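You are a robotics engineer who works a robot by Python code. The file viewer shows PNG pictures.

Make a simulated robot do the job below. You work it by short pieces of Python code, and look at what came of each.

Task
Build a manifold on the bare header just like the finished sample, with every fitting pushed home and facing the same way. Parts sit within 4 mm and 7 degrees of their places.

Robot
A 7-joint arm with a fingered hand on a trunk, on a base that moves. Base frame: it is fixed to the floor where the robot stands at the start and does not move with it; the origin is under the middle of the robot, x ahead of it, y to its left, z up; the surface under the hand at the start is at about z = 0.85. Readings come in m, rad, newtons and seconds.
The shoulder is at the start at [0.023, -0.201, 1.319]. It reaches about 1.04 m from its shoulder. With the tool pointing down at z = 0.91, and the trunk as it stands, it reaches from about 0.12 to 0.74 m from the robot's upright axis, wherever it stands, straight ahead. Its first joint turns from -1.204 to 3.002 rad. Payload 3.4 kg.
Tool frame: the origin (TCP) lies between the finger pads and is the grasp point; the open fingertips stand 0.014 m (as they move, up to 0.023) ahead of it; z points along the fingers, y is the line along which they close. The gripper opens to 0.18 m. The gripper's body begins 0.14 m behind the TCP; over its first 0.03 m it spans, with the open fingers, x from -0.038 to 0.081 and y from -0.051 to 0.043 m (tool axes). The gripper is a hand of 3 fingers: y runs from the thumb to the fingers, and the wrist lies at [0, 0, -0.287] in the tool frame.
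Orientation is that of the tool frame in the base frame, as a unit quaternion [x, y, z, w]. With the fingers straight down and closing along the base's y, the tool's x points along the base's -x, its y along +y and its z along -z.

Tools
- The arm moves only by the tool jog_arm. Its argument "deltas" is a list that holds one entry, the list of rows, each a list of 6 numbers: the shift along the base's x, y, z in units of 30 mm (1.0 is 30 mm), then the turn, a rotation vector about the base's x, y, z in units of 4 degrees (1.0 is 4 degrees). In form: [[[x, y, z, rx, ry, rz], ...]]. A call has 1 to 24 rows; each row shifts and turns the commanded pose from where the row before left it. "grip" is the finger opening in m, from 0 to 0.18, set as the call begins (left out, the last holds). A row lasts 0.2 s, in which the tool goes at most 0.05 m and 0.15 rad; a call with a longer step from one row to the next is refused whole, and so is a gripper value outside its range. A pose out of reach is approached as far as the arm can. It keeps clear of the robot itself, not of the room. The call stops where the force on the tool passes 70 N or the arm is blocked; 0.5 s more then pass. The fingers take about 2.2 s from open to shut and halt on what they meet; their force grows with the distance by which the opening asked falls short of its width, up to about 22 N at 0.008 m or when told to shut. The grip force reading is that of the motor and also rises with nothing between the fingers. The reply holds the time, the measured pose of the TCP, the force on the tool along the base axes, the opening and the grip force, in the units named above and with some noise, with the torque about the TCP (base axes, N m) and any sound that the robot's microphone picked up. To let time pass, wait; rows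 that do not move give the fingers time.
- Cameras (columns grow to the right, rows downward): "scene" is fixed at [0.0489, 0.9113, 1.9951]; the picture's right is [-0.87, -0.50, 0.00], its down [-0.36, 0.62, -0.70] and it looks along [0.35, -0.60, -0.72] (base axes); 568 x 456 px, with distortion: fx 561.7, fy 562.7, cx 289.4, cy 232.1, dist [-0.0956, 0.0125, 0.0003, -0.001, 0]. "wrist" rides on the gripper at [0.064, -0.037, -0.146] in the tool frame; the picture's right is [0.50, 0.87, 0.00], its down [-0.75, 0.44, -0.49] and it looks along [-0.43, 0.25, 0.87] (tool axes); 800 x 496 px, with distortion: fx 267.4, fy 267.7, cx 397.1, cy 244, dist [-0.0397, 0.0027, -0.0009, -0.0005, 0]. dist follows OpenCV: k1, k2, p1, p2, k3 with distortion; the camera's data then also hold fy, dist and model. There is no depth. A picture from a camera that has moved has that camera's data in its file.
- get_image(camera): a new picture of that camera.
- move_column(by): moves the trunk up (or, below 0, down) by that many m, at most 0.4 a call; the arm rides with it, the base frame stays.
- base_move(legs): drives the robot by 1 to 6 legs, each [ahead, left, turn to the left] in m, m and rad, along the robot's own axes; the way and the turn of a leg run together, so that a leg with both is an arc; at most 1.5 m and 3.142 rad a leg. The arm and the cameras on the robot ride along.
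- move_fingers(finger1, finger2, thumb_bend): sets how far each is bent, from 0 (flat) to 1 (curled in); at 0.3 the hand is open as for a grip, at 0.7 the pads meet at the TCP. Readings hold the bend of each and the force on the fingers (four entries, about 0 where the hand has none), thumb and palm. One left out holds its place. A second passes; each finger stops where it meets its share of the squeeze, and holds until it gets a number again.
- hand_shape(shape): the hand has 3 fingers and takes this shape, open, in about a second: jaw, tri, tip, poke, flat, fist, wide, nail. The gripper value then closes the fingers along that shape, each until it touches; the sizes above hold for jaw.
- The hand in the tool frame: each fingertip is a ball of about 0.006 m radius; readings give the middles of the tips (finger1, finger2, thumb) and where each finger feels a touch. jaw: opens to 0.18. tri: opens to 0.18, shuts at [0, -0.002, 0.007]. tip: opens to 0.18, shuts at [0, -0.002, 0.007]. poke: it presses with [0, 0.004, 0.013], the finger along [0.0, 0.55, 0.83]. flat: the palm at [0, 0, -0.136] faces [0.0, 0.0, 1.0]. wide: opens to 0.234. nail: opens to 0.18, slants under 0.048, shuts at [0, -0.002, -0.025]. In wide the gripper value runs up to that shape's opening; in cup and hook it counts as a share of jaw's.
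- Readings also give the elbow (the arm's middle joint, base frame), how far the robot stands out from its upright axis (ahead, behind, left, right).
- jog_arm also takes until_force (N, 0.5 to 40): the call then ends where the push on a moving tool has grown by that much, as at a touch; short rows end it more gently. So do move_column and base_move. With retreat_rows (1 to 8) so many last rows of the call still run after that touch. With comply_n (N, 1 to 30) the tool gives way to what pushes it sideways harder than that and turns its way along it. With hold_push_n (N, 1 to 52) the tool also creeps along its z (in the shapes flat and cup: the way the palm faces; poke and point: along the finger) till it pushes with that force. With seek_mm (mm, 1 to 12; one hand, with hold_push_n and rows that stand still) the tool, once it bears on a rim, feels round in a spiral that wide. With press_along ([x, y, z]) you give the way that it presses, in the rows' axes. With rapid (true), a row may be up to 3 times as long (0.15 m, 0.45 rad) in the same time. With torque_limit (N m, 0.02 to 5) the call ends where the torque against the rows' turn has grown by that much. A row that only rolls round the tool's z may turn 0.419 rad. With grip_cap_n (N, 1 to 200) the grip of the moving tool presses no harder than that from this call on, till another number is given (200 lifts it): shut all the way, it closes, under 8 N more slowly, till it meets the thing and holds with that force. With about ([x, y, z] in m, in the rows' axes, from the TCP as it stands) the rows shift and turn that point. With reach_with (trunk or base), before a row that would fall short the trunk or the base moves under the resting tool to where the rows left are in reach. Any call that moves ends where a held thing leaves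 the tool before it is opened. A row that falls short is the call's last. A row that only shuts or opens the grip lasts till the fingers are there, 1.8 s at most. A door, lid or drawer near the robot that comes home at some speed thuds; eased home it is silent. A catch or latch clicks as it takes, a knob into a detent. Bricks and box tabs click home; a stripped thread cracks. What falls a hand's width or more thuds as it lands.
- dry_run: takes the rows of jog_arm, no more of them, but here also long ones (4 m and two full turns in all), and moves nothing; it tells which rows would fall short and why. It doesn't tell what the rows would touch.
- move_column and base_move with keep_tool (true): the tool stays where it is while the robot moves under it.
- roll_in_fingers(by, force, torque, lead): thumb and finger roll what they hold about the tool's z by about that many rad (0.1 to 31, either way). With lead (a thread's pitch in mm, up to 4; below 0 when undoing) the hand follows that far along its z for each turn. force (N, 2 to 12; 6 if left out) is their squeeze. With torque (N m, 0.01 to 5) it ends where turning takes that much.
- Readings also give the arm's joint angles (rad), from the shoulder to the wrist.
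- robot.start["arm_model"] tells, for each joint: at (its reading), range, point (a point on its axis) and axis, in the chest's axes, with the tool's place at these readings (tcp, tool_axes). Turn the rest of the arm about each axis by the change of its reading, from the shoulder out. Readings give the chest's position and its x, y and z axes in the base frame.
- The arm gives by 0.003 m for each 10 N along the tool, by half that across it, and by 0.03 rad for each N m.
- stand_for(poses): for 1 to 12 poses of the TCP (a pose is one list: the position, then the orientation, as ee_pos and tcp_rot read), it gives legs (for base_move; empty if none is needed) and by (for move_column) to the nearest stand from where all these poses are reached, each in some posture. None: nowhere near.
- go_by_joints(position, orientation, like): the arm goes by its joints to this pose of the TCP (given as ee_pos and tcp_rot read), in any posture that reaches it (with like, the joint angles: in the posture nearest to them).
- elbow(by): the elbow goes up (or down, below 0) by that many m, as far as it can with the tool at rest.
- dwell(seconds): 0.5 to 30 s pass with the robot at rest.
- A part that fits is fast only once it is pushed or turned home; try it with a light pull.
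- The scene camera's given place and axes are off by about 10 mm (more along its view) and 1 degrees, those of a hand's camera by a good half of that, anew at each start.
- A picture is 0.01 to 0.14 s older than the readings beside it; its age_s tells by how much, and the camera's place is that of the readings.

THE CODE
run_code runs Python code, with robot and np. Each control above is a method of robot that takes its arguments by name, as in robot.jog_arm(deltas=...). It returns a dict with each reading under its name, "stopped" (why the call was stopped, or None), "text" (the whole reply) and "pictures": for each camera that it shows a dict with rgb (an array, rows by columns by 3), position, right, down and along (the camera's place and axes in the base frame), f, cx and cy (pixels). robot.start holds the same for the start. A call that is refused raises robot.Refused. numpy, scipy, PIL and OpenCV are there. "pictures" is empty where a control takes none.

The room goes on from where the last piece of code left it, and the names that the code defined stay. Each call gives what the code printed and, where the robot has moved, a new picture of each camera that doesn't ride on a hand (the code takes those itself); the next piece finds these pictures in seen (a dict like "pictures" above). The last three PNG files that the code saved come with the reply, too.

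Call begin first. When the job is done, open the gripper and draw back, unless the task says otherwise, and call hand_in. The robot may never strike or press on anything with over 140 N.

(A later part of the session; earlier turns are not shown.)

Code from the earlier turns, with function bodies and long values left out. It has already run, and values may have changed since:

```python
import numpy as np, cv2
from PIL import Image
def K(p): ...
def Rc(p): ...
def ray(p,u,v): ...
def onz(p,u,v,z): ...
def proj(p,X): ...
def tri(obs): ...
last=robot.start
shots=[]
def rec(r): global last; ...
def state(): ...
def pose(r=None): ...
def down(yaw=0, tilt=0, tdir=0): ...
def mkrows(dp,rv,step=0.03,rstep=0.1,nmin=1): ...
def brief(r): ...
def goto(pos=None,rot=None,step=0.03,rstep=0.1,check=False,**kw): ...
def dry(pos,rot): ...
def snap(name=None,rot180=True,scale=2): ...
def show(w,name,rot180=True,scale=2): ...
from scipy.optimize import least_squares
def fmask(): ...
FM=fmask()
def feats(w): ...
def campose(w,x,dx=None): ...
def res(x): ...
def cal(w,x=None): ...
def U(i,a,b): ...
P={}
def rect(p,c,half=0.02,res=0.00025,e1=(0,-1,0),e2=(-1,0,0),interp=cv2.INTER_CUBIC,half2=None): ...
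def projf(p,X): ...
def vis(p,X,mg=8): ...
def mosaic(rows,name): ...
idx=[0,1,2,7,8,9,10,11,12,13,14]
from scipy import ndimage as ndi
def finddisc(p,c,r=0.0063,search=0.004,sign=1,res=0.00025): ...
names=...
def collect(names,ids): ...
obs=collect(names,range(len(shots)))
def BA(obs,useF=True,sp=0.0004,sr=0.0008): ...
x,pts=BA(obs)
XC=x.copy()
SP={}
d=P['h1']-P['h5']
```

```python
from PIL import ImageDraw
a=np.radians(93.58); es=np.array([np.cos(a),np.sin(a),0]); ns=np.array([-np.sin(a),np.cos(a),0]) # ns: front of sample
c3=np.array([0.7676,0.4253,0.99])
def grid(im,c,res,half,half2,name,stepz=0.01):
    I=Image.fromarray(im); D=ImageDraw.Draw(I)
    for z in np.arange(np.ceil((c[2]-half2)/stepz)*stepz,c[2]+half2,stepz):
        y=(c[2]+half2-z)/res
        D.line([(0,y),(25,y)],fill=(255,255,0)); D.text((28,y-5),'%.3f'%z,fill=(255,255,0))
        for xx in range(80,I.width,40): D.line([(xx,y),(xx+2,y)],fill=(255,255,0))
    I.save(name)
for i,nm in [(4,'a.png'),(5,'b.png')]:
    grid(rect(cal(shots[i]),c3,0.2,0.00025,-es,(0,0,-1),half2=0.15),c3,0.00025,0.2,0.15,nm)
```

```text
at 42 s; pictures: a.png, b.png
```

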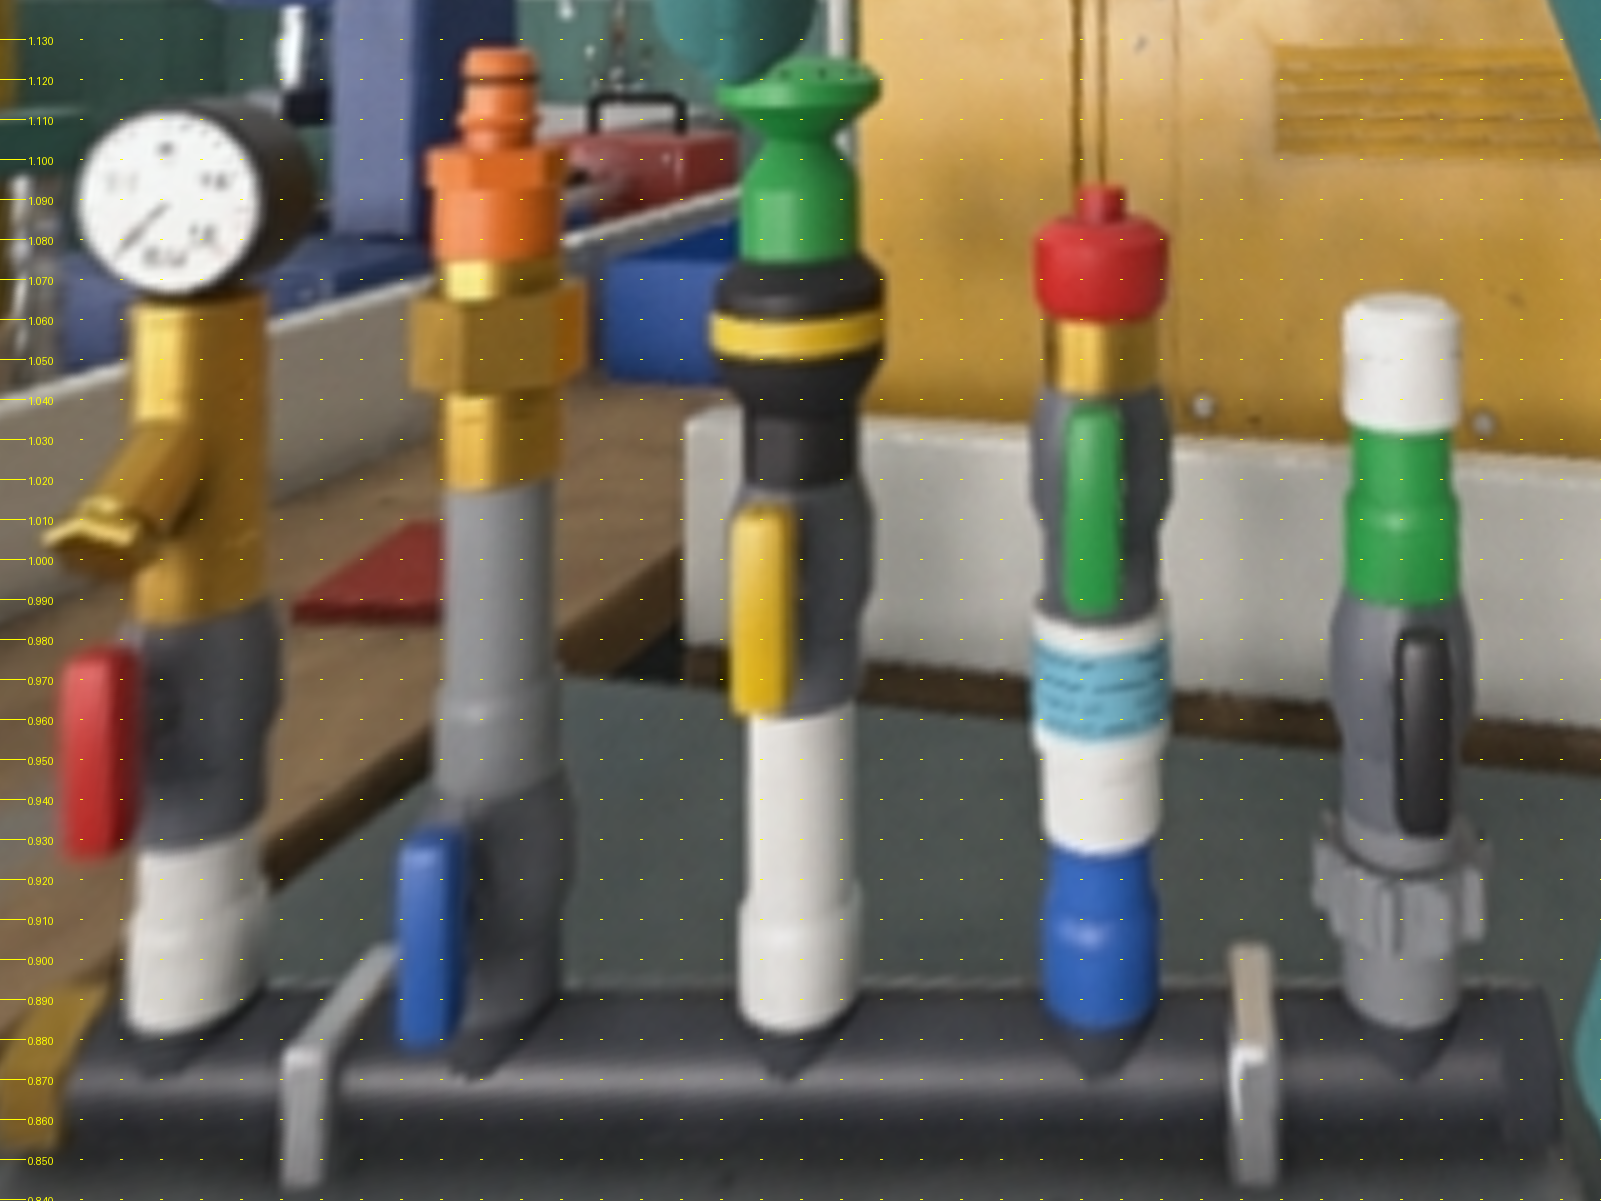

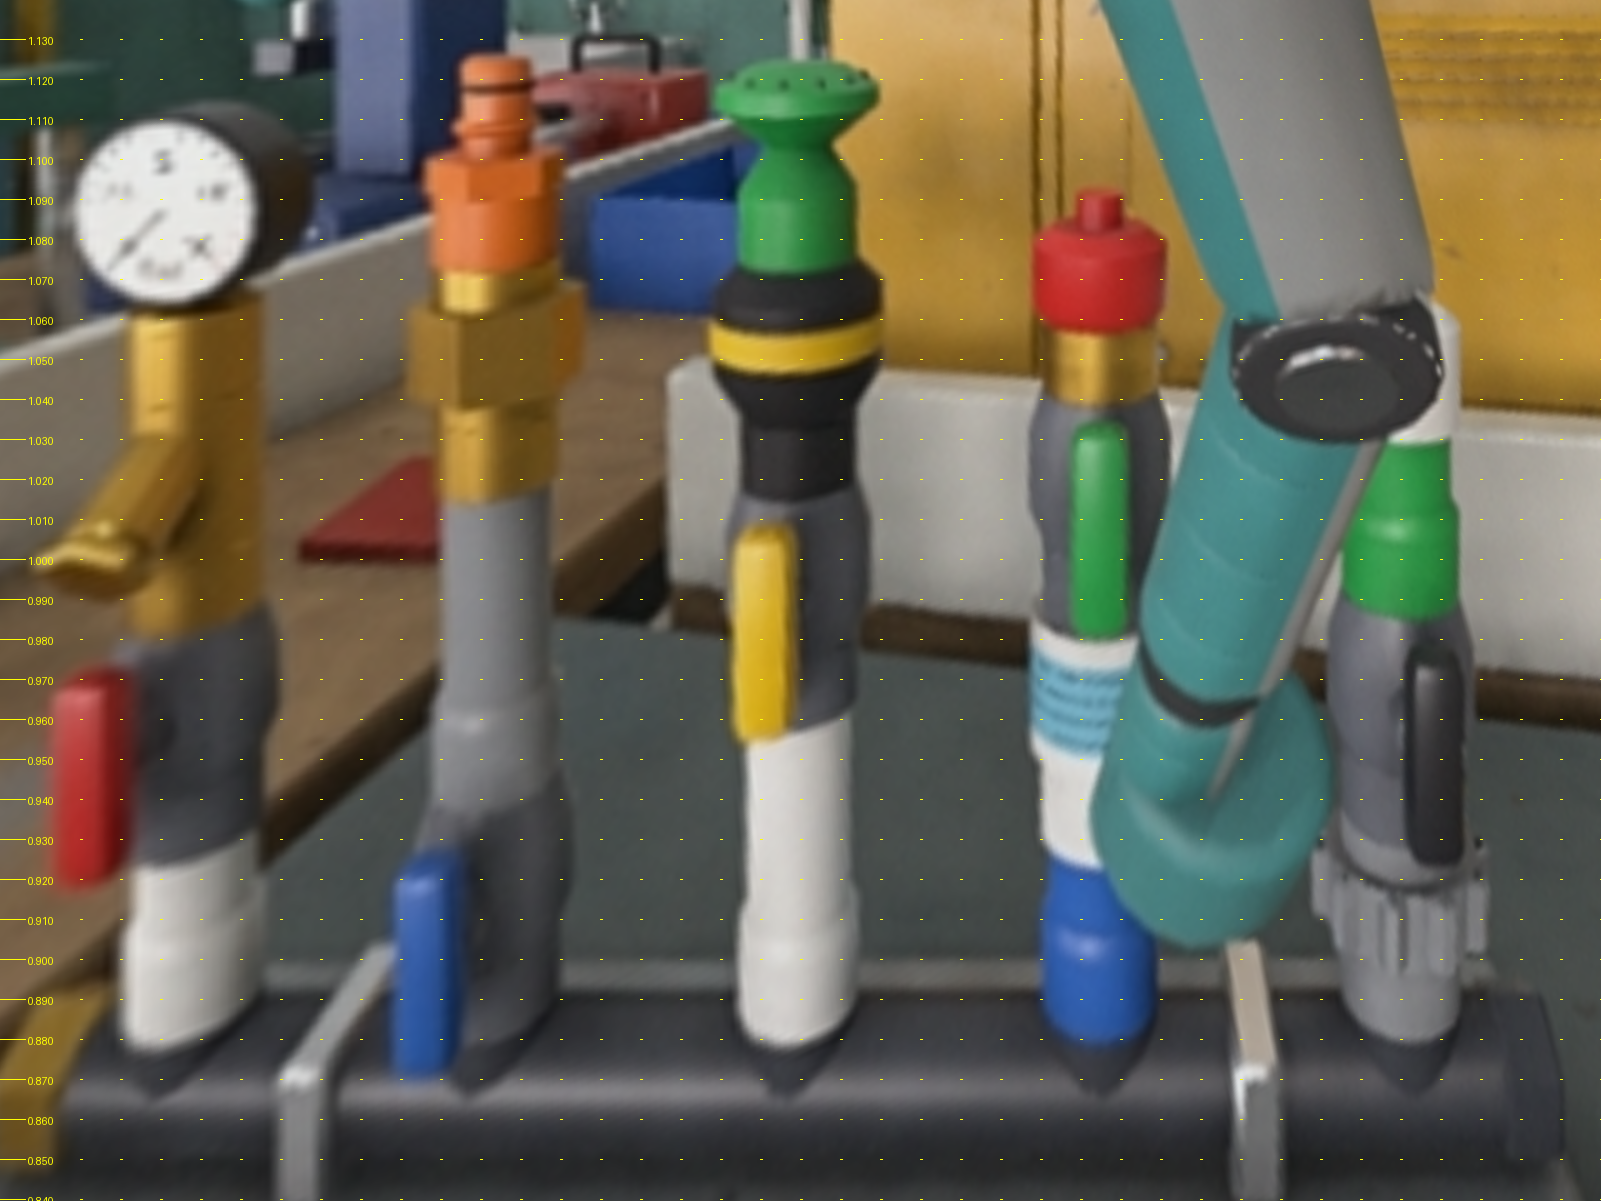

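```python
goto([0.55,0.0,1.10],down(-30))
ims=[]
for sh in ['jaw','tri']:
    rec(robot.hand_shape(shape=sh))
    row=[]
    for g in [0.07,0.05,0.028,0.0]:
        r=rec(robot.jog_arm(deltas=[[[0]*6]*3],grip=g)); w=snap()
        print(sh,g,last['opening'],last['bend'],last['fingertips'],last['gripper_force'])
        shots.pop()
        row.append(cv2.resize(w['rgb'][::-1,::-1][0:496,200:600],None,fx=1,fy=1))
    ims.append(row)
mosaic(ims,'m.png')
for pos in [[0.779,0.043,0.93],[0.779,0.043,1.12],[0.735,-0.256,0.93],[0.735,-0.256,1.17],[0.726,-0.36,0.89],[0.739,0.166,0.875],[0.38,0.225,0.89],[0.35,-0.25,0.9]]:
    print(pos,dry(pos,down(-30)).split('\n')[0])
```

```text
jaw 0.07 0.0689 [0.55, 0.54, 0.55] [[0.0349, 0.02, 0.0077], [-0.0358, 0.021, 0.0081], [-0.0004, -0.0406, 0.0078]] 0.0
jaw 0.05 0.0497 [0.59, 0.59, 0.59] [[0.0267, 0.0146, 0.0076], [-0.0269, 0.0156, 0.0076], [-0.0005, -0.0307, 0.0067]] 0.0
jaw 0.028 0.0281 [0.64, 0.64, 0.63] [[0.0176, 0.0107, 0.0081], [-0.0168, 0.0101, 0.0071], [0.0002, -0.0203, 0.0065]] 0.1
jaw 0.0 0.0003 [0.71, 0.7, 0.73] [[0.0032, 0.0035, 0.008], [-0.0037, 0.0026, 0.0065], [0.0005, -0.0028, 0.0056]] 22.0
tri 0.07 0.0703 [0.54, 0.54, 0.55] [[0.0363, 0.0208, 0.0072], [-0.036, 0.0214, 0.007], [0.0008, -0.0421, 0.0064]] 0.1
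tri 0.05 0.0496 [0.59, 0.59, 0.59] [[0.0268, 0.0158, 0.0072], [-0.0262, 0.0159, 0.007], [-0.0002, -0.0323, 0.0076]] 0.1
tri 0.028 0.0272 [0.64, 0.63, 0.64] [[0.0185, 0.0101, 0.0069], [-0.0182, 0.0112, 0.0066], [0.0001, -0.0211, 0.008]] 0.0
tri 0.0 0.0 [0.7, 0.7, 0.71] [[0.0027, 0.0041, 0.0071], [-0.0024, 0.0047, 0.0076], [-0.0002, -0.0024, 0.0067]] 22.1
[0.779, 0.043, 0.93] would fall short: row 3 (row 3: the arm is stretched; short by 0.056 m and 0.0 rad; the last pose is in reach with the trunk moved by -0.25 m; with reach_with the robot looks for a place from which the rows are in reach)
[0.779, 0.043, 1.12] would fall short: row 3 (row 3: the arm is stretched; short by 0.046 m and 0.0 rad; no clear posture reaches the last pose from here; it does with the base 0.2 m ahead and 0.0 to the left; it does with the tool turned by [0.454, -0.262, 0.0] rad about the base axes; with reach_with the robot looks for a place from which the rows are in reach)
[0.735, -0.256, 0.93] every row is in reach
[0.735, -0.256, 1.17] every row is in reach
[0.726, -0.36, 0.89] every row is in reach
[0.739, 0.166, 0.875] would fall short: row 4 (row 4: the arm is stretched; short by 0.081 m and 0.0 rad; the last pose is in reach with the trunk moved by -0.25 m; with reach_with the robot looks for a place from which the rows are in reach)
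[0.38, 0.225, 0.89] every row is in reach
[0.35, -0.25, 0.9] every row is in reach
at 66 s; pictures: scene, m.png
```

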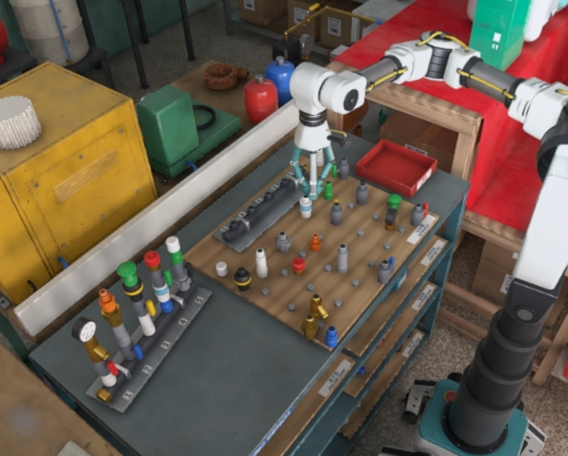

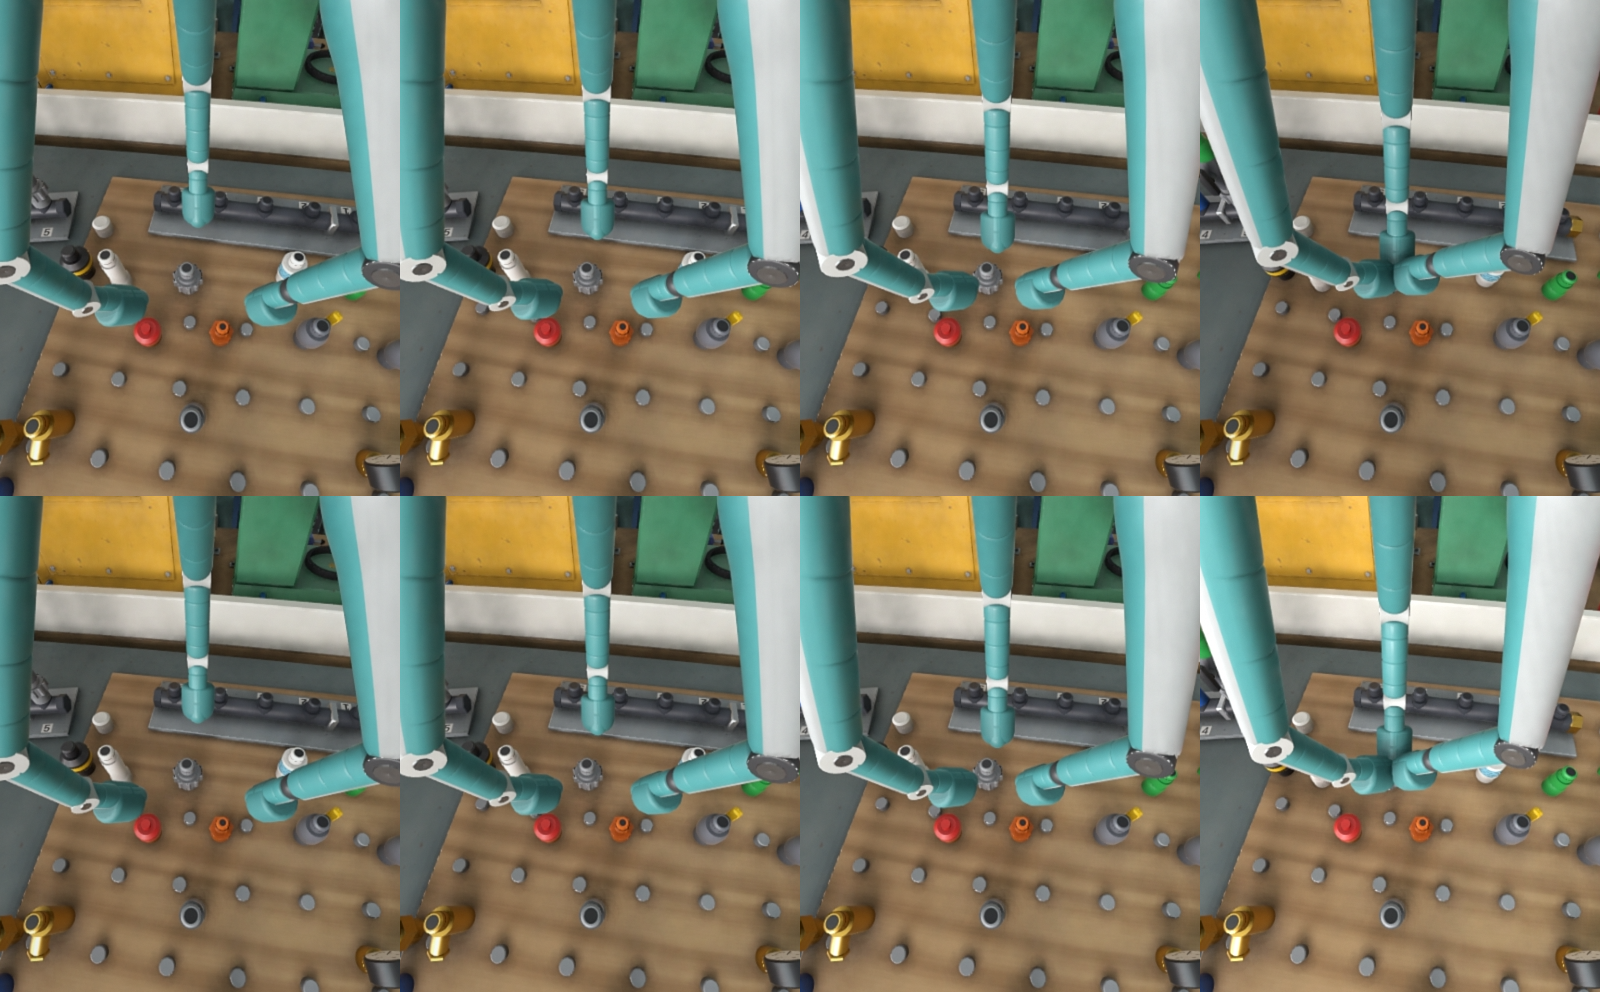

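```python
q=down(-30).as_quat().tolist()
poses=[p+q for p in [[0.79,0.043,0.92],[0.79,0.043,1.16],[0.745,-0.256,0.93],[0.745,-0.256,1.18],[0.735,-0.365,0.88],[0.75,0.17,0.87],[0.38,0.225,0.89],[0.35,-0.25,0.9],[0.35,-0.01,0.9]]]
print(robot.stand_for(poses=poses)['text'])
# bench front edge and wheels
print(tri([U(1,1506,976),U(14,1042,229)]))
for a in [(1,0,718),(1,380,805),(1,1200,945),(1,1506,976),(2,188,720),(2,745,822),(2,1590,920)]:
    print(a,onz(*U(*a),0.852))
for a in [(1,662,880),(1,888,900),(2,800,880),(2,1012,882)]:
    print('wheel',onz(*U(*a),0.06))
print(tri([U(1,690,878),U(2,812,878)]),tri([U(1,868,895),U(2,995,880)]))
```

```text
legs: [[0.0, -0.15, 0.0], [0.0, 0.0, 1.571]]
by: 0.0
(array([ 0.2729, -0.5071,  0.8559]), [array([-0.6,  0.5]), array([-0.2, -0.4])])
(1, 0, 718) [0.4122 0.5963 0.852 ]
(1, 380, 805) [0.3675 0.248  0.852 ]
(1, 1200, 945) [ 0.2949 -0.3093  0.852 ]
(1, 1506, 976) [ 0.2715 -0.5101  0.852 ]
(2, 188, 720) [0.4237 0.6758 0.852 ]
(2, 745, 822) [0.3656 0.2365 0.852 ]
(2, 1590, 920) [ 0.2929 -0.3416  0.852 ]
wheel [0.2473 0.2141 0.06  ]
wheel [ 0.2218 -0.2125  0.06  ]
wheel [0.2488 0.2014 0.06  ]
wheel [ 0.2426 -0.2015  0.06  ]
(array([ 0.2426,  0.1773, -0.0311]), [array([-0.,  0.]), array([ 0., -0.])]) (array([ 0.2352, -0.1772,  0.0367]), [array([0.2, 2.7]), array([-0.6, -2.6])])
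at 66 s; pictures: scene
```

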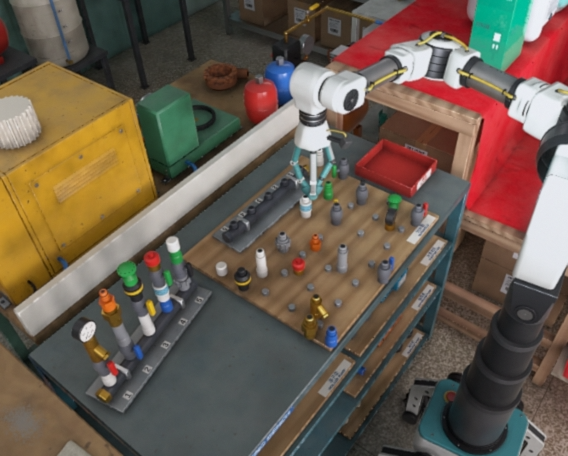

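```python
print(tri([U(1,380,808),U(2,515,790)]))
print(onz(*U(2,450,985),0.1),onz(*U(2,515,790),0.1))
rec(robot.hand_shape(shape='jaw'))
r=rec(robot.base_move(legs=[[0,0.17,0]])); print(r['text'])
```

```text
(array([0.3731, 0.7062, 0.2115]), [array([-0.9,  6.4]), array([ 0.3, -6.4])])
[0.0891 0.8057 0.1   ] [0.3951 0.7639 0.1   ]
t: 69.4
ee_pos: [0.5516, 0.1491, 1.0989]
tcp_rot: [0.264, 0.964, 0.009, -0.005]
wrist_force: [-0.1, -0.7, 0.6]
ft_torque: [0.15, 0.03, 0.0]
opening: 0.1799
gripper_force: 0.1
shape: jaw
bend: [0.3, 0.3, 0.29]
finger forces: [0.0, 0.1, 0.0, 0.0, 0.1, 0.0]
fingertips: [[0.0835, 0.0471, 0.0082], [-0.0838, 0.0479, 0.0084], [-0.0001, -0.0961, 0.0073]]
joint angles: [1.611, 0.41, -1.445, 1.792, 1.632, -1.698, 0.351]
elbow: [0.3878, -0.1557, 1.3389]
trunk travel left (down, up): [-0.431, 0.111]
robot x, y, heading: [-0.0006, 0.1648, 0.001]
stands out: [0.655, 0.269, 0.253, 0.415]
chest position: [0.006, 0.1429, 1.3253]
chest axes: [[0.9999, -0.001, -0.0109], [0.0012, 0.9998, 0.0185], [0.0109, -0.0185, 0.9998]]
at 69 s; pictures: scene
```

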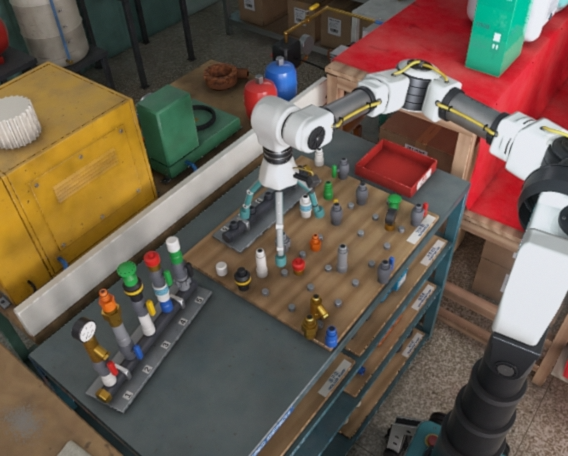

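```python
r=rec(robot.base_move(legs=[[0.045,0,0]])); print(r['stopped'],r['robot x, y, heading'])
r=rec(robot.dwell(seconds=2)); print(r['text'])
for pos in [[0.779,0.043,0.93],[0.779,0.043,1.15],[0.735,-0.256,0.93],[0.735,-0.256,1.17],[0.726,-0.361,0.89],[0.726,-0.361,1.05],[0.739,0.166,0.875],[0.38,0.225,0.89],[0.35,-0.25,0.9],[0.35,-0.01,0.9]]:
    print(pos,dry(pos,down(-30)).split('\n')[0])
goto([0.56,0.0,1.08],down(-30))
w=snap('a.png')
p=cal(w)
for k in names:
    if vis(p,P[k]):
        f=finddisc(p,P[k],r=0.0042 if k=='orange' else 0.0062)
        if f: print(k,(f[0]-P[k])*1000,np.round(f[1:],4))
```

```text
None [0.0413, 0.1659, -0.002]
t: 73.3
ee_pos: [0.5955, 0.172, 1.0993]
tcp_rot: [0.263, 0.965, 0.0, -0.001]
wrist_force: [-0.4, 0.1, 0.5]
mean force: [0.0, 0.23, -0.02]
ft_torque: [-0.02, -0.01, 0.02]
opening: 0.1799
gripper_force: 0.0
shape: jaw
bend: [0.3, 0.3, 0.29]
finger forces: [0.1, 0.0, 0.0, 0.0, 0.0, 0.0]
fingertips: [[0.0835, 0.0471, 0.0082], [-0.0838, 0.0479, 0.0084], [-0.0001, -0.0961, 0.0073]]
joint angles: [1.609, 0.422, -1.442, 1.803, 1.63, -1.696, 0.349]
elbow: [0.4302, -0.1616, 1.3412]
trunk travel left (down, up): [-0.431, 0.111]
robot x, y, heading: [0.0462, 0.1671, -0.006]
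stands out: [0.654, 0.285, 0.252, 0.389]
chest position: [0.0515, 0.1744, 1.3254]
chest axes: [[0.9999, -0.0014, -0.0106], [0.0013, 1.0, -0.0041], [0.0106, 0.0041, 0.9999]]
[0.779, 0.043, 0.93] every row is in reach
[0.779, 0.043, 1.15] every row is in reach
[0.735, -0.256, 0.93] every row is in reach
[0.735, -0.256, 1.17] every row is in reach
[0.726, -0.361, 0.89] every row is in reach
[0.726, -0.361, 1.05] every row is in reach
[0.739, 0.166, 0.875] every row is in reach
[0.38, 0.225, 0.89] every row is in reach
[0.35, -0.25, 0.9] every row is in reach
[0.35, -0.01, 0.9] would fall short: row 4 (row 4: joint 4 at its end (1 is at the shoulder); short by 0.079 m and 0.0 rad; another posture of the arm reaches the last pose; with reach_with the robot looks for a place from which the rows are in reach)
wlong [-0.6953  0.1347  0.    ] [0.0059 0.0002 1.     0.3394]
union [-0.5466  0.344   0.    ] [0.0062 0.0002 1.     0.293 ]
filter [-0.3829  0.8845  0.    ] [0.0057 0.0002 1.     0.3588]
vgreen [-0.2294  1.0328  0.    ] [0.0062 0.0001 1.     0.2427]
vyellow [-0.2394  0.7822  0.    ] [0.0063 0.0001 1.     0.295 ]
vblack [0.0008 0.9101 0.    ] [0.0064 0.0001 1.     0.2969]
glong [0.0879 0.393  0.    ] [0.0064 0.0001 1.     0.3662]
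hex [-0.1141 -0.282   0.    ] [0.0064 0.0001 1.     0.3389]
strainer [-0.0921 -0.0555  0.    ] [0.0063 0.0001 1.     0.354 ]
orange [-0.2607  0.3531  0.    ] [0.0038 0.0001 1.     0.2955]
at 77 s; pictures: scene, a.png
```

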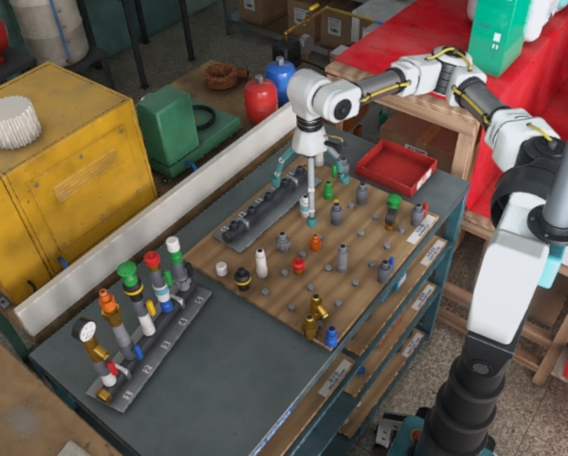

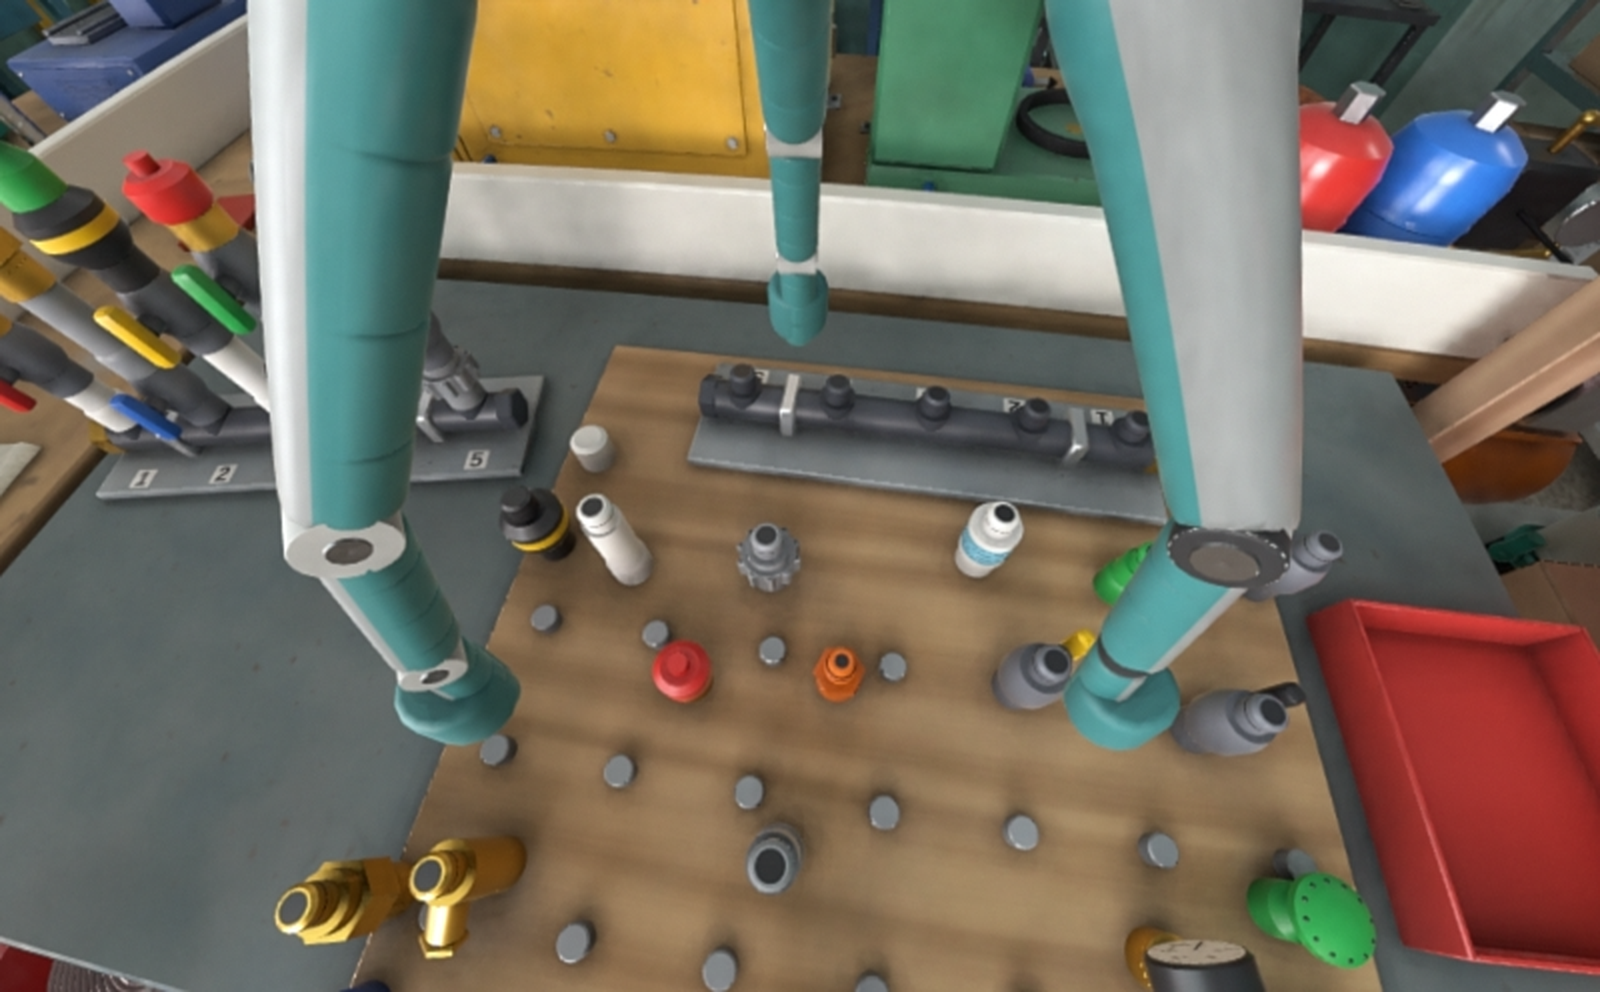

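```python
n0=len(shots)
goto([0.75,0.0,1.0],down(-30)); snap()
goto([0.74,-0.11,1.0],down(-30)); snap('a.png')
goto([0.73,-0.22,1.0],down(-30)); snap()
goto([0.72,-0.25,1.0],down(60)); snap('b.png')
goto([0.74,-0.15,1.0],down(60)); snap()
goto([0.76,-0.02,1.0],down(60)); snap()
goto([0.76,0.06,1.0],down(60)); snap('c.png')
print(last['joint angles'],last['elbow'])
ids=range(n0,len(shots))
mosaic([[rect(cal(shots[i]),P[k],0.02) for i in ids] for k in ['h1','h2','h3','h4','h5']],'m.png')
```

```text
[1.501, 0.335, -1.492, 1.161, 1.475, -1.585, -1.798] [0.4408, -0.1333, 1.2865]
at 93 s; pictures: scene, b.png, c.png, m.png
```

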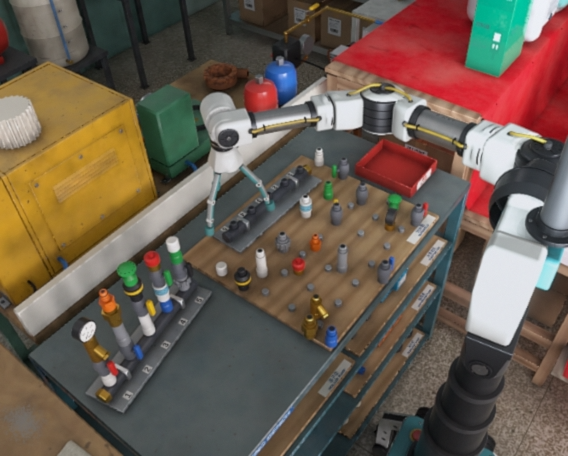

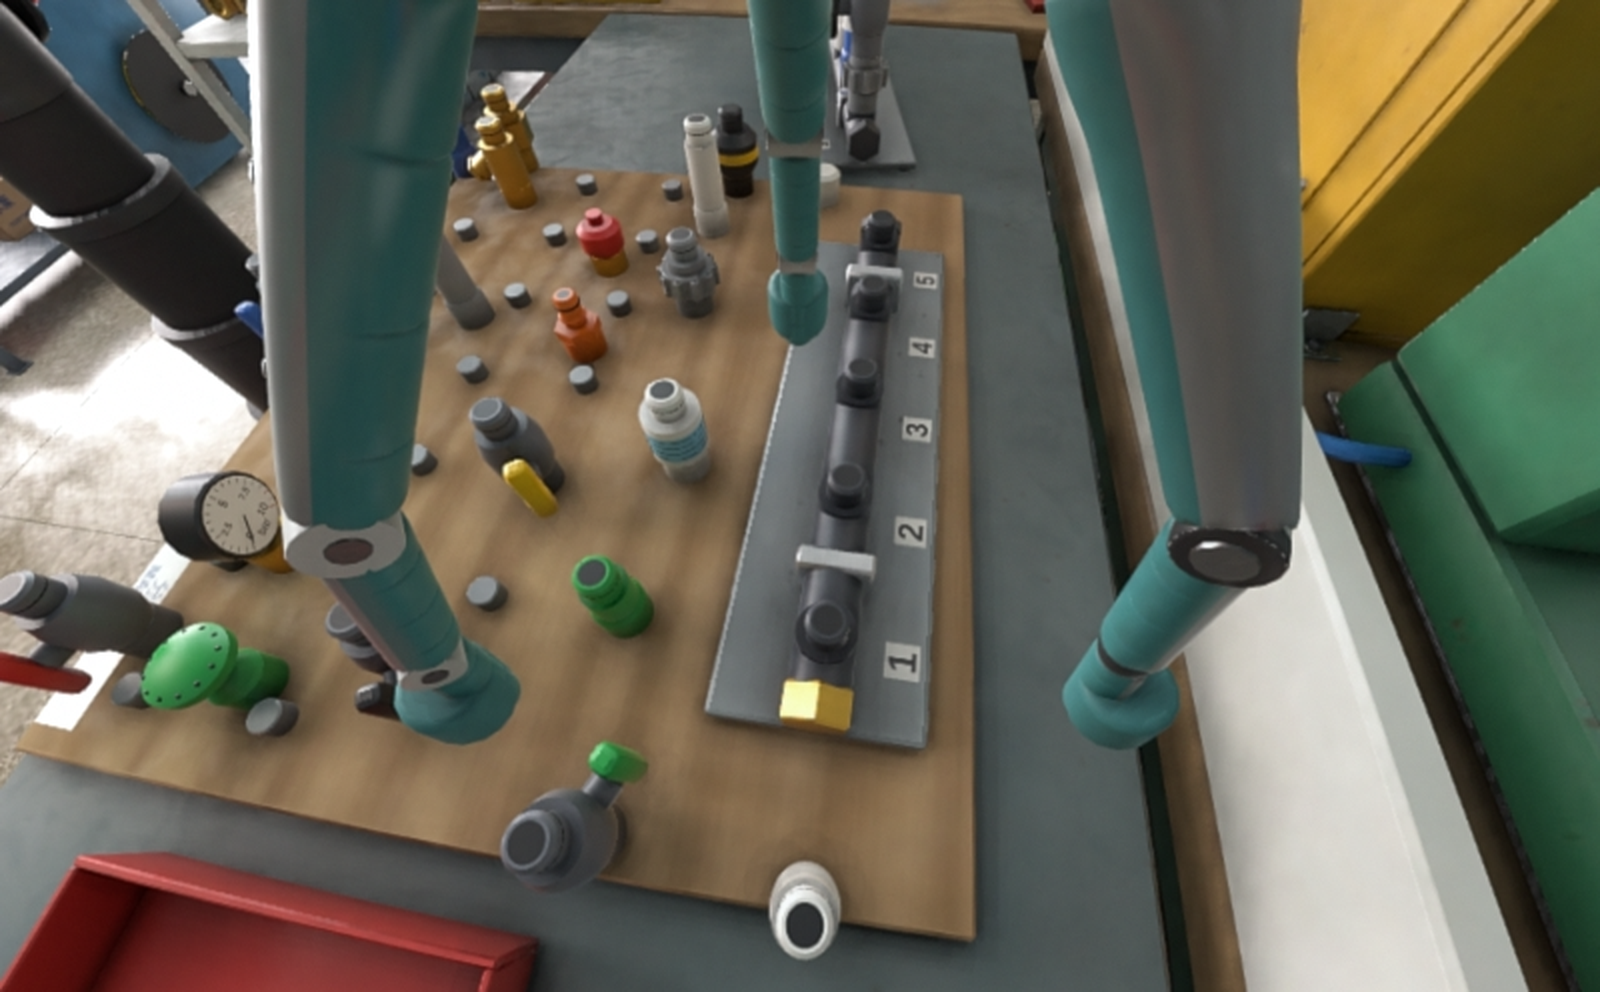

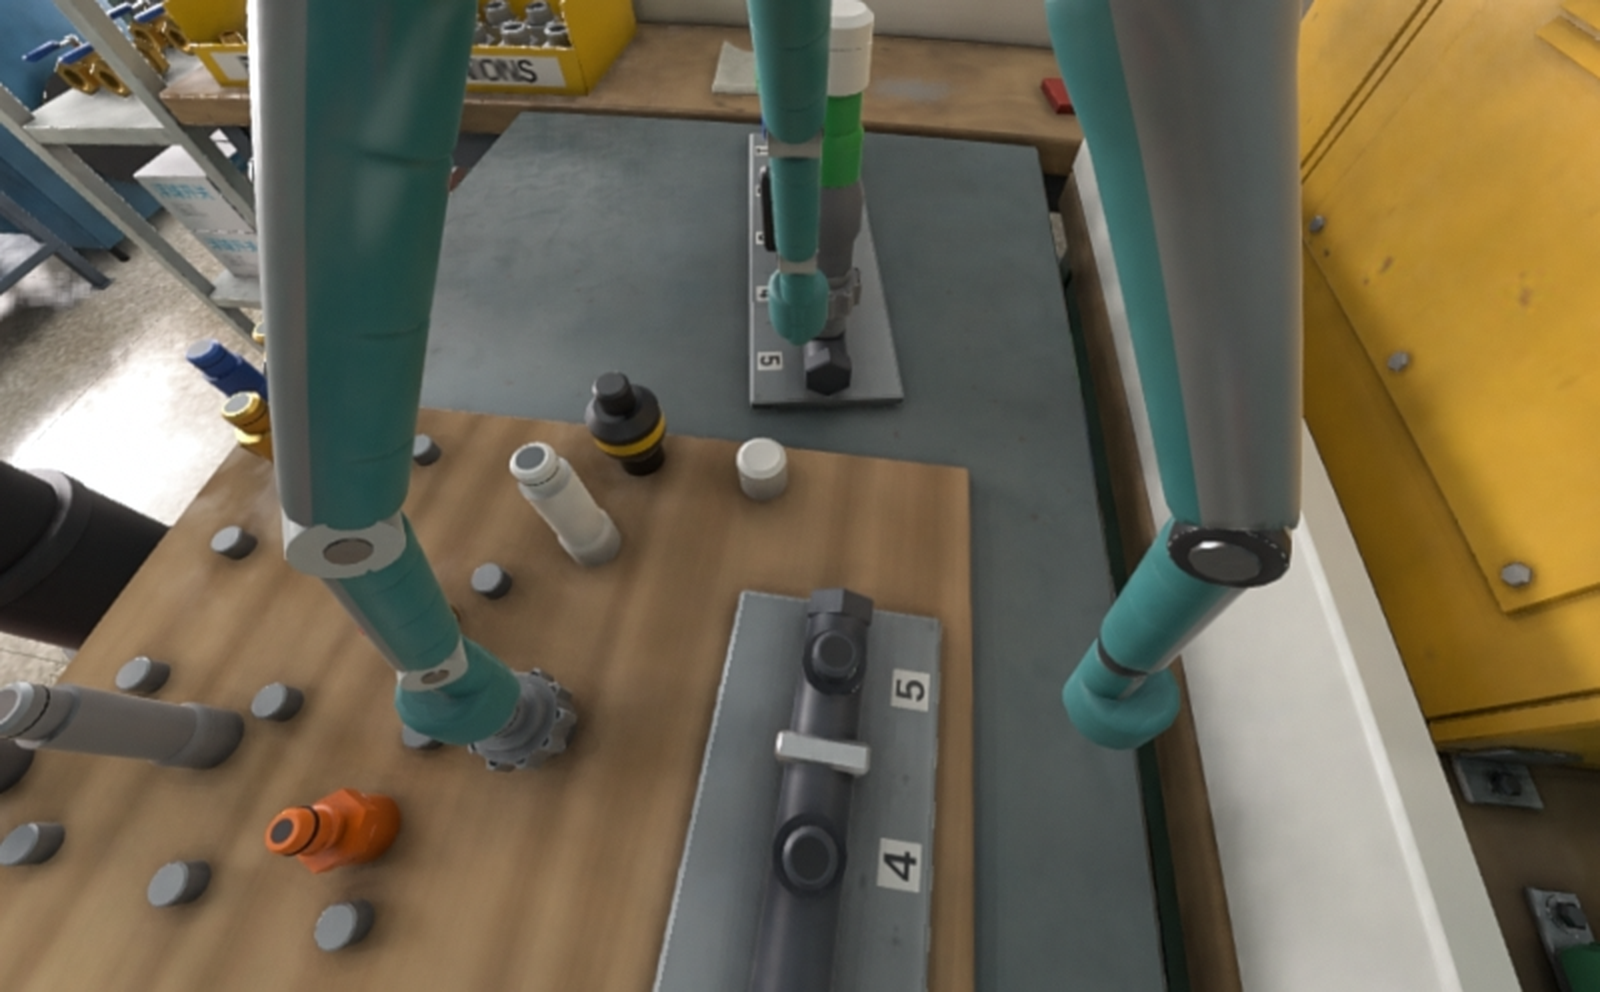

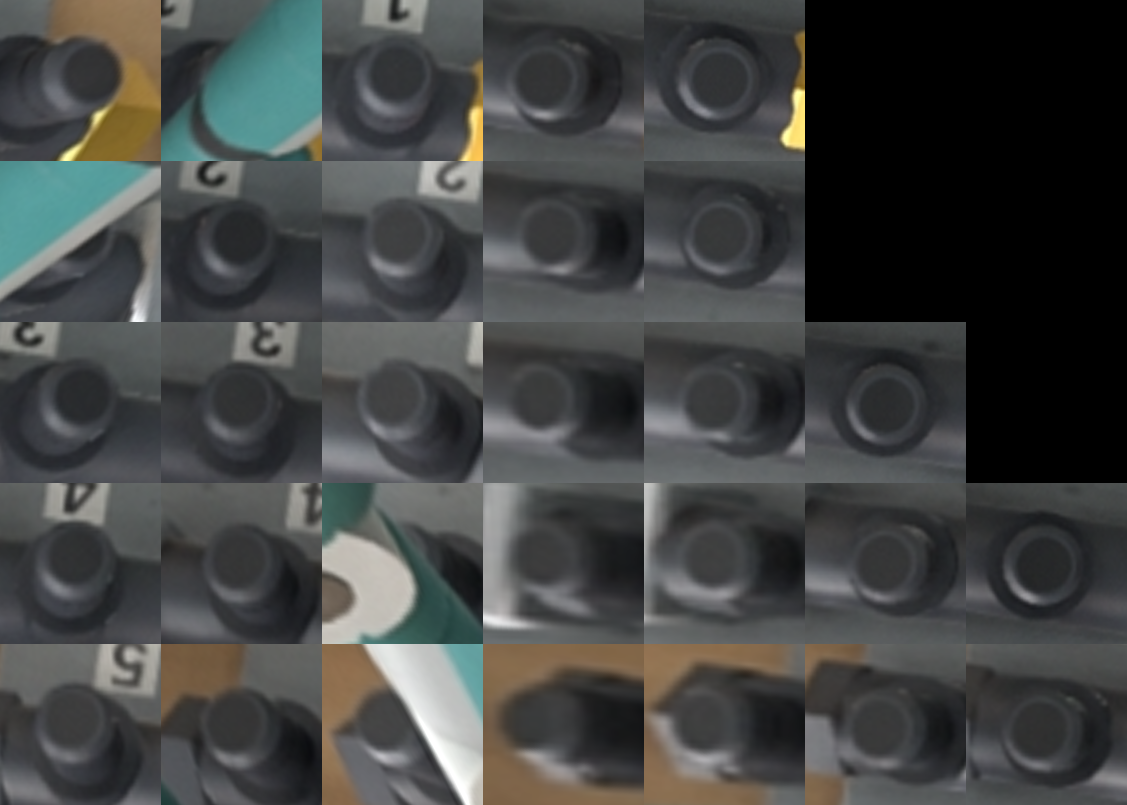

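```python
H=['h1','h2','h3','h4','h5']
for k in H: P[k][2]=0.9185
obs=collect(names+['reg'],range(len(shots)))
for k in H:
    for i in range(7,len(shots)):
        p=cal(shots[i])
        d=P[k]-p['position']
        if not vis(p,P[k]) or -d[2]/np.linalg.norm(d)<0.75: continue
        f=finddisc(p,P[k],r=0.0065,search=0.003)
        if f and f[3]>0.85 and f[2]<0.0005 and 0.0058<f[1]<0.0072: obs.append((k,i,projf(p,f[0])[0],f[1])); print(k,i,np.round(f[0],4),np.round(f[1:],4))
x,pts=BA(obs,sp=0.0005,sr=0.0007)
for k in pts: print(k,pts[k],sum(o[0]==k for o in obs))
```

```text
h1 8 [ 0.7354 -0.2537  0.9185] [0.0069 0.0003 0.9167 0.1966]
h1 12 [ 0.737  -0.2541  0.9185] [0.0069 0.0004 0.9375 0.2157]
h1 18 [ 0.7356 -0.2541  0.9185] [0.0068 0.0002 1.     0.2047]
h1 19 [ 0.7352 -0.2521  0.9185] [0.0069 0.0002 1.     0.1699]
h1 20 [ 0.7355 -0.2541  0.9185] [0.007  0.0003 1.     0.2032]
h2 17 [ 0.7458 -0.1797  0.9185] [0.0068 0.0002 1.     0.2074]
h2 18 [ 0.7463 -0.1793  0.9185] [0.0067 0.0003 0.9583 0.1666]
h2 19 [ 0.7463 -0.177   0.9185] [0.0069 0.0003 1.     0.1682]
h2 20 [ 0.7463 -0.179   0.9185] [0.0069 0.0003 1.     0.1873]
h3 7 [ 0.7569 -0.1041  0.9185] [0.0067 0.0003 0.875  0.1857]
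h3 8 [ 0.7576 -0.1038  0.9185] [0.0069 0.0005 0.9792 0.1668]
h3 9 [ 0.7573 -0.1038  0.9185] [0.0069 0.0003 1.     0.1837]
h3 16 [ 0.7575 -0.105   0.9185] [0.0068 0.0002 1.     0.2104]
h3 17 [ 0.7565 -0.1052  0.9185] [0.0067 0.0002 1.     0.1744]
h3 18 [ 0.7573 -0.1043  0.9185] [0.0068 0.0004 0.9167 0.1646]
h3 20 [ 0.757  -0.1041  0.9185] [0.0069 0.0002 1.     0.184 ]
h3 21 [ 0.7562 -0.1056  0.9185] [0.0069 0.0003 1.     0.2118]
h4 7 [ 0.7677 -0.0295  0.9185] [0.0066 0.0004 0.9375 0.1872]
h4 9 [ 0.7681 -0.029   0.9185] [0.0069 0.0003 1.     0.1731]
h4 12 [ 0.7695 -0.0291  0.9185] [0.0067 0.0005 0.9583 0.1525]
h4 16 [ 0.7682 -0.03    0.9185] [0.0067 0.0002 0.8542 0.1834]
h4 17 [ 0.7671 -0.0309  0.9185] [0.0067 0.0003 0.9167 0.161 ]
h4 20 [ 0.7679 -0.0289  0.9185] [0.0068 0.0004 1.     0.1625]
h4 21 [ 0.7669 -0.0312  0.9185] [0.0068 0.0002 1.     0.1867]
h4 22 [ 0.7664 -0.0305  0.9185] [0.007  0.0002 1.     0.2136]
h5 9 [0.779  0.0459 0.9185] [0.0069 0.0003 1.     0.1678]
h5 16 [0.779  0.0448 0.9185] [0.0068 0.0003 0.875  0.1503]
h5 17 [0.7779 0.0434 0.9185] [0.0067 0.0004 0.875  0.1615]
h5 21 [0.7778 0.0434 0.9185] [0.0068 0.0003 1.     0.1715]
h5 22 [0.7773 0.0442 0.9185] [0.007  0.0002 1.     0.1841]
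rot [-0.3288  0.1223 -0.5271] t [-3.4223 -0.4258 -1.9205] sd [0.0283 0.0357 0.0492] [0.2539 0.6923 1.0538] rms px 0.08243334218935439
pose noise [0.4663 0.828  0.928  1.138  0.7827 1.14  ]
bcoup [0.3812 0.2255 0.9186] 5
filter [ 0.6486 -0.1325  0.9317] 16
gcoup [ 0.6268 -0.2315  0.9187] 13
glong [0.4626 0.0072 0.9507] 10
h1 [ 0.7351 -0.2532  0.9205] 5
h2 [ 0.7458 -0.1789  0.9205] 4
h3 [ 0.7565 -0.1047  0.9208] 8
h4 [ 0.7672 -0.0304  0.9206] 8
h5 [0.778  0.0438 0.9204] 5
hex [0.4374 0.2293 0.9316] 7
orange [ 0.561  -0.0285  0.9107] 16
strainer [0.4529 0.1688 0.9316] 6
union [0.6365 0.0183 0.9226] 18
vblack [ 0.5287 -0.2573  0.9318] 9
vblue [ 0.3515 -0.0108  0.9317] 5
vgreen [ 0.6295 -0.3377  0.9317] 9
vred [ 0.3534 -0.249   0.9318] 7
vyellow [ 0.5561 -0.1448  0.9317] 13
wlong [0.6405 0.1207 0.9506] 14
wshort [ 0.7264 -0.3612  0.9187] 5
at 93 s; pictures: none, as the robot has not moved
```

```python
XC=x.copy(); P.update(pts)
FRONT=-8.22
eh=np.array([np.cos(np.radians(FRONT-90)),np.sin(np.radians(FRONT-90)),0])
for n,k in enumerate(H): P[k]=np.array([0.7565,-0.1047,0.9206])+eh*0.075*(2-n)
n1=len(shots)
goto([0.72,0.10,1.03],down(60))
goto([0.66,0.12,1.02],down(10)); snap()
goto([0.50,0.19,1.02],down(-30)); snap('a.png')
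goto([0.44,0.15,1.02],down(40)); snap()
goto([0.58,0.0,1.02],down(-30)); snap()
goto([0.62,-0.2,1.02],down(-30)); snap()
goto([0.62,-0.3,1.02],down(-30)); snap()
goto([0.46,-0.24,1.02],down(-30)); snap('b.png')
goto([0.42,-0.2,1.02],down(-90)); snap('c.png')
print(last['joint angles'],last['elbow'])
print(dry([0.40,-0.05,1.02],down(-30)))
rs=[]
for i in range(8): rs.append(np.r_[state()['ee_pos'],last['tcp_rot']])
print(np.array(rs))
```

```text
[1.196, 1.496, -1.199, 2.423, 1.539, -1.59, 0.925] [0.1254, -0.4116, 1.3077]
would fall short: row 3, 4 (row 3: joint 4 at its end (1 is at the shoulder); short by 0.038 m and 0.279 rad; another posture of the arm reaches the last pose; with reach_with the robot looks for a place from which the rows are in reach)
fingertips at the last pose, as now bent (base frame): [[0.353, 0.034, 1.013], [0.497, -0.049, 1.013], [0.353, -0.132, 1.013]]
[[ 0.4197 -0.2002  1.0202  0.709   0.706  -0.001   0.    ]
 [ 0.4198 -0.2001  1.0202  0.709   0.706  -0.001   0.    ]
 [ 0.4198 -0.2001  1.0202  0.709   0.706  -0.001   0.    ]
 [ 0.4198 -0.2001  1.0202  0.709   0.706  -0.001   0.    ]
 [ 0.4198 -0.2001  1.0202  0.709   0.706  -0.001   0.    ]
 [ 0.4198 -0.2001  1.0202  0.709   0.706  -0.001   0.    ]
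 [ 0.4198 -0.2001  1.0202  0.709   0.706  -0.001   0.    ]
 [ 0.4198 -0.2001  1.0202  0.709   0.706  -0.001   0.    ]]
at 121 s; pictures: scene, a.png, b.png, c.png
```

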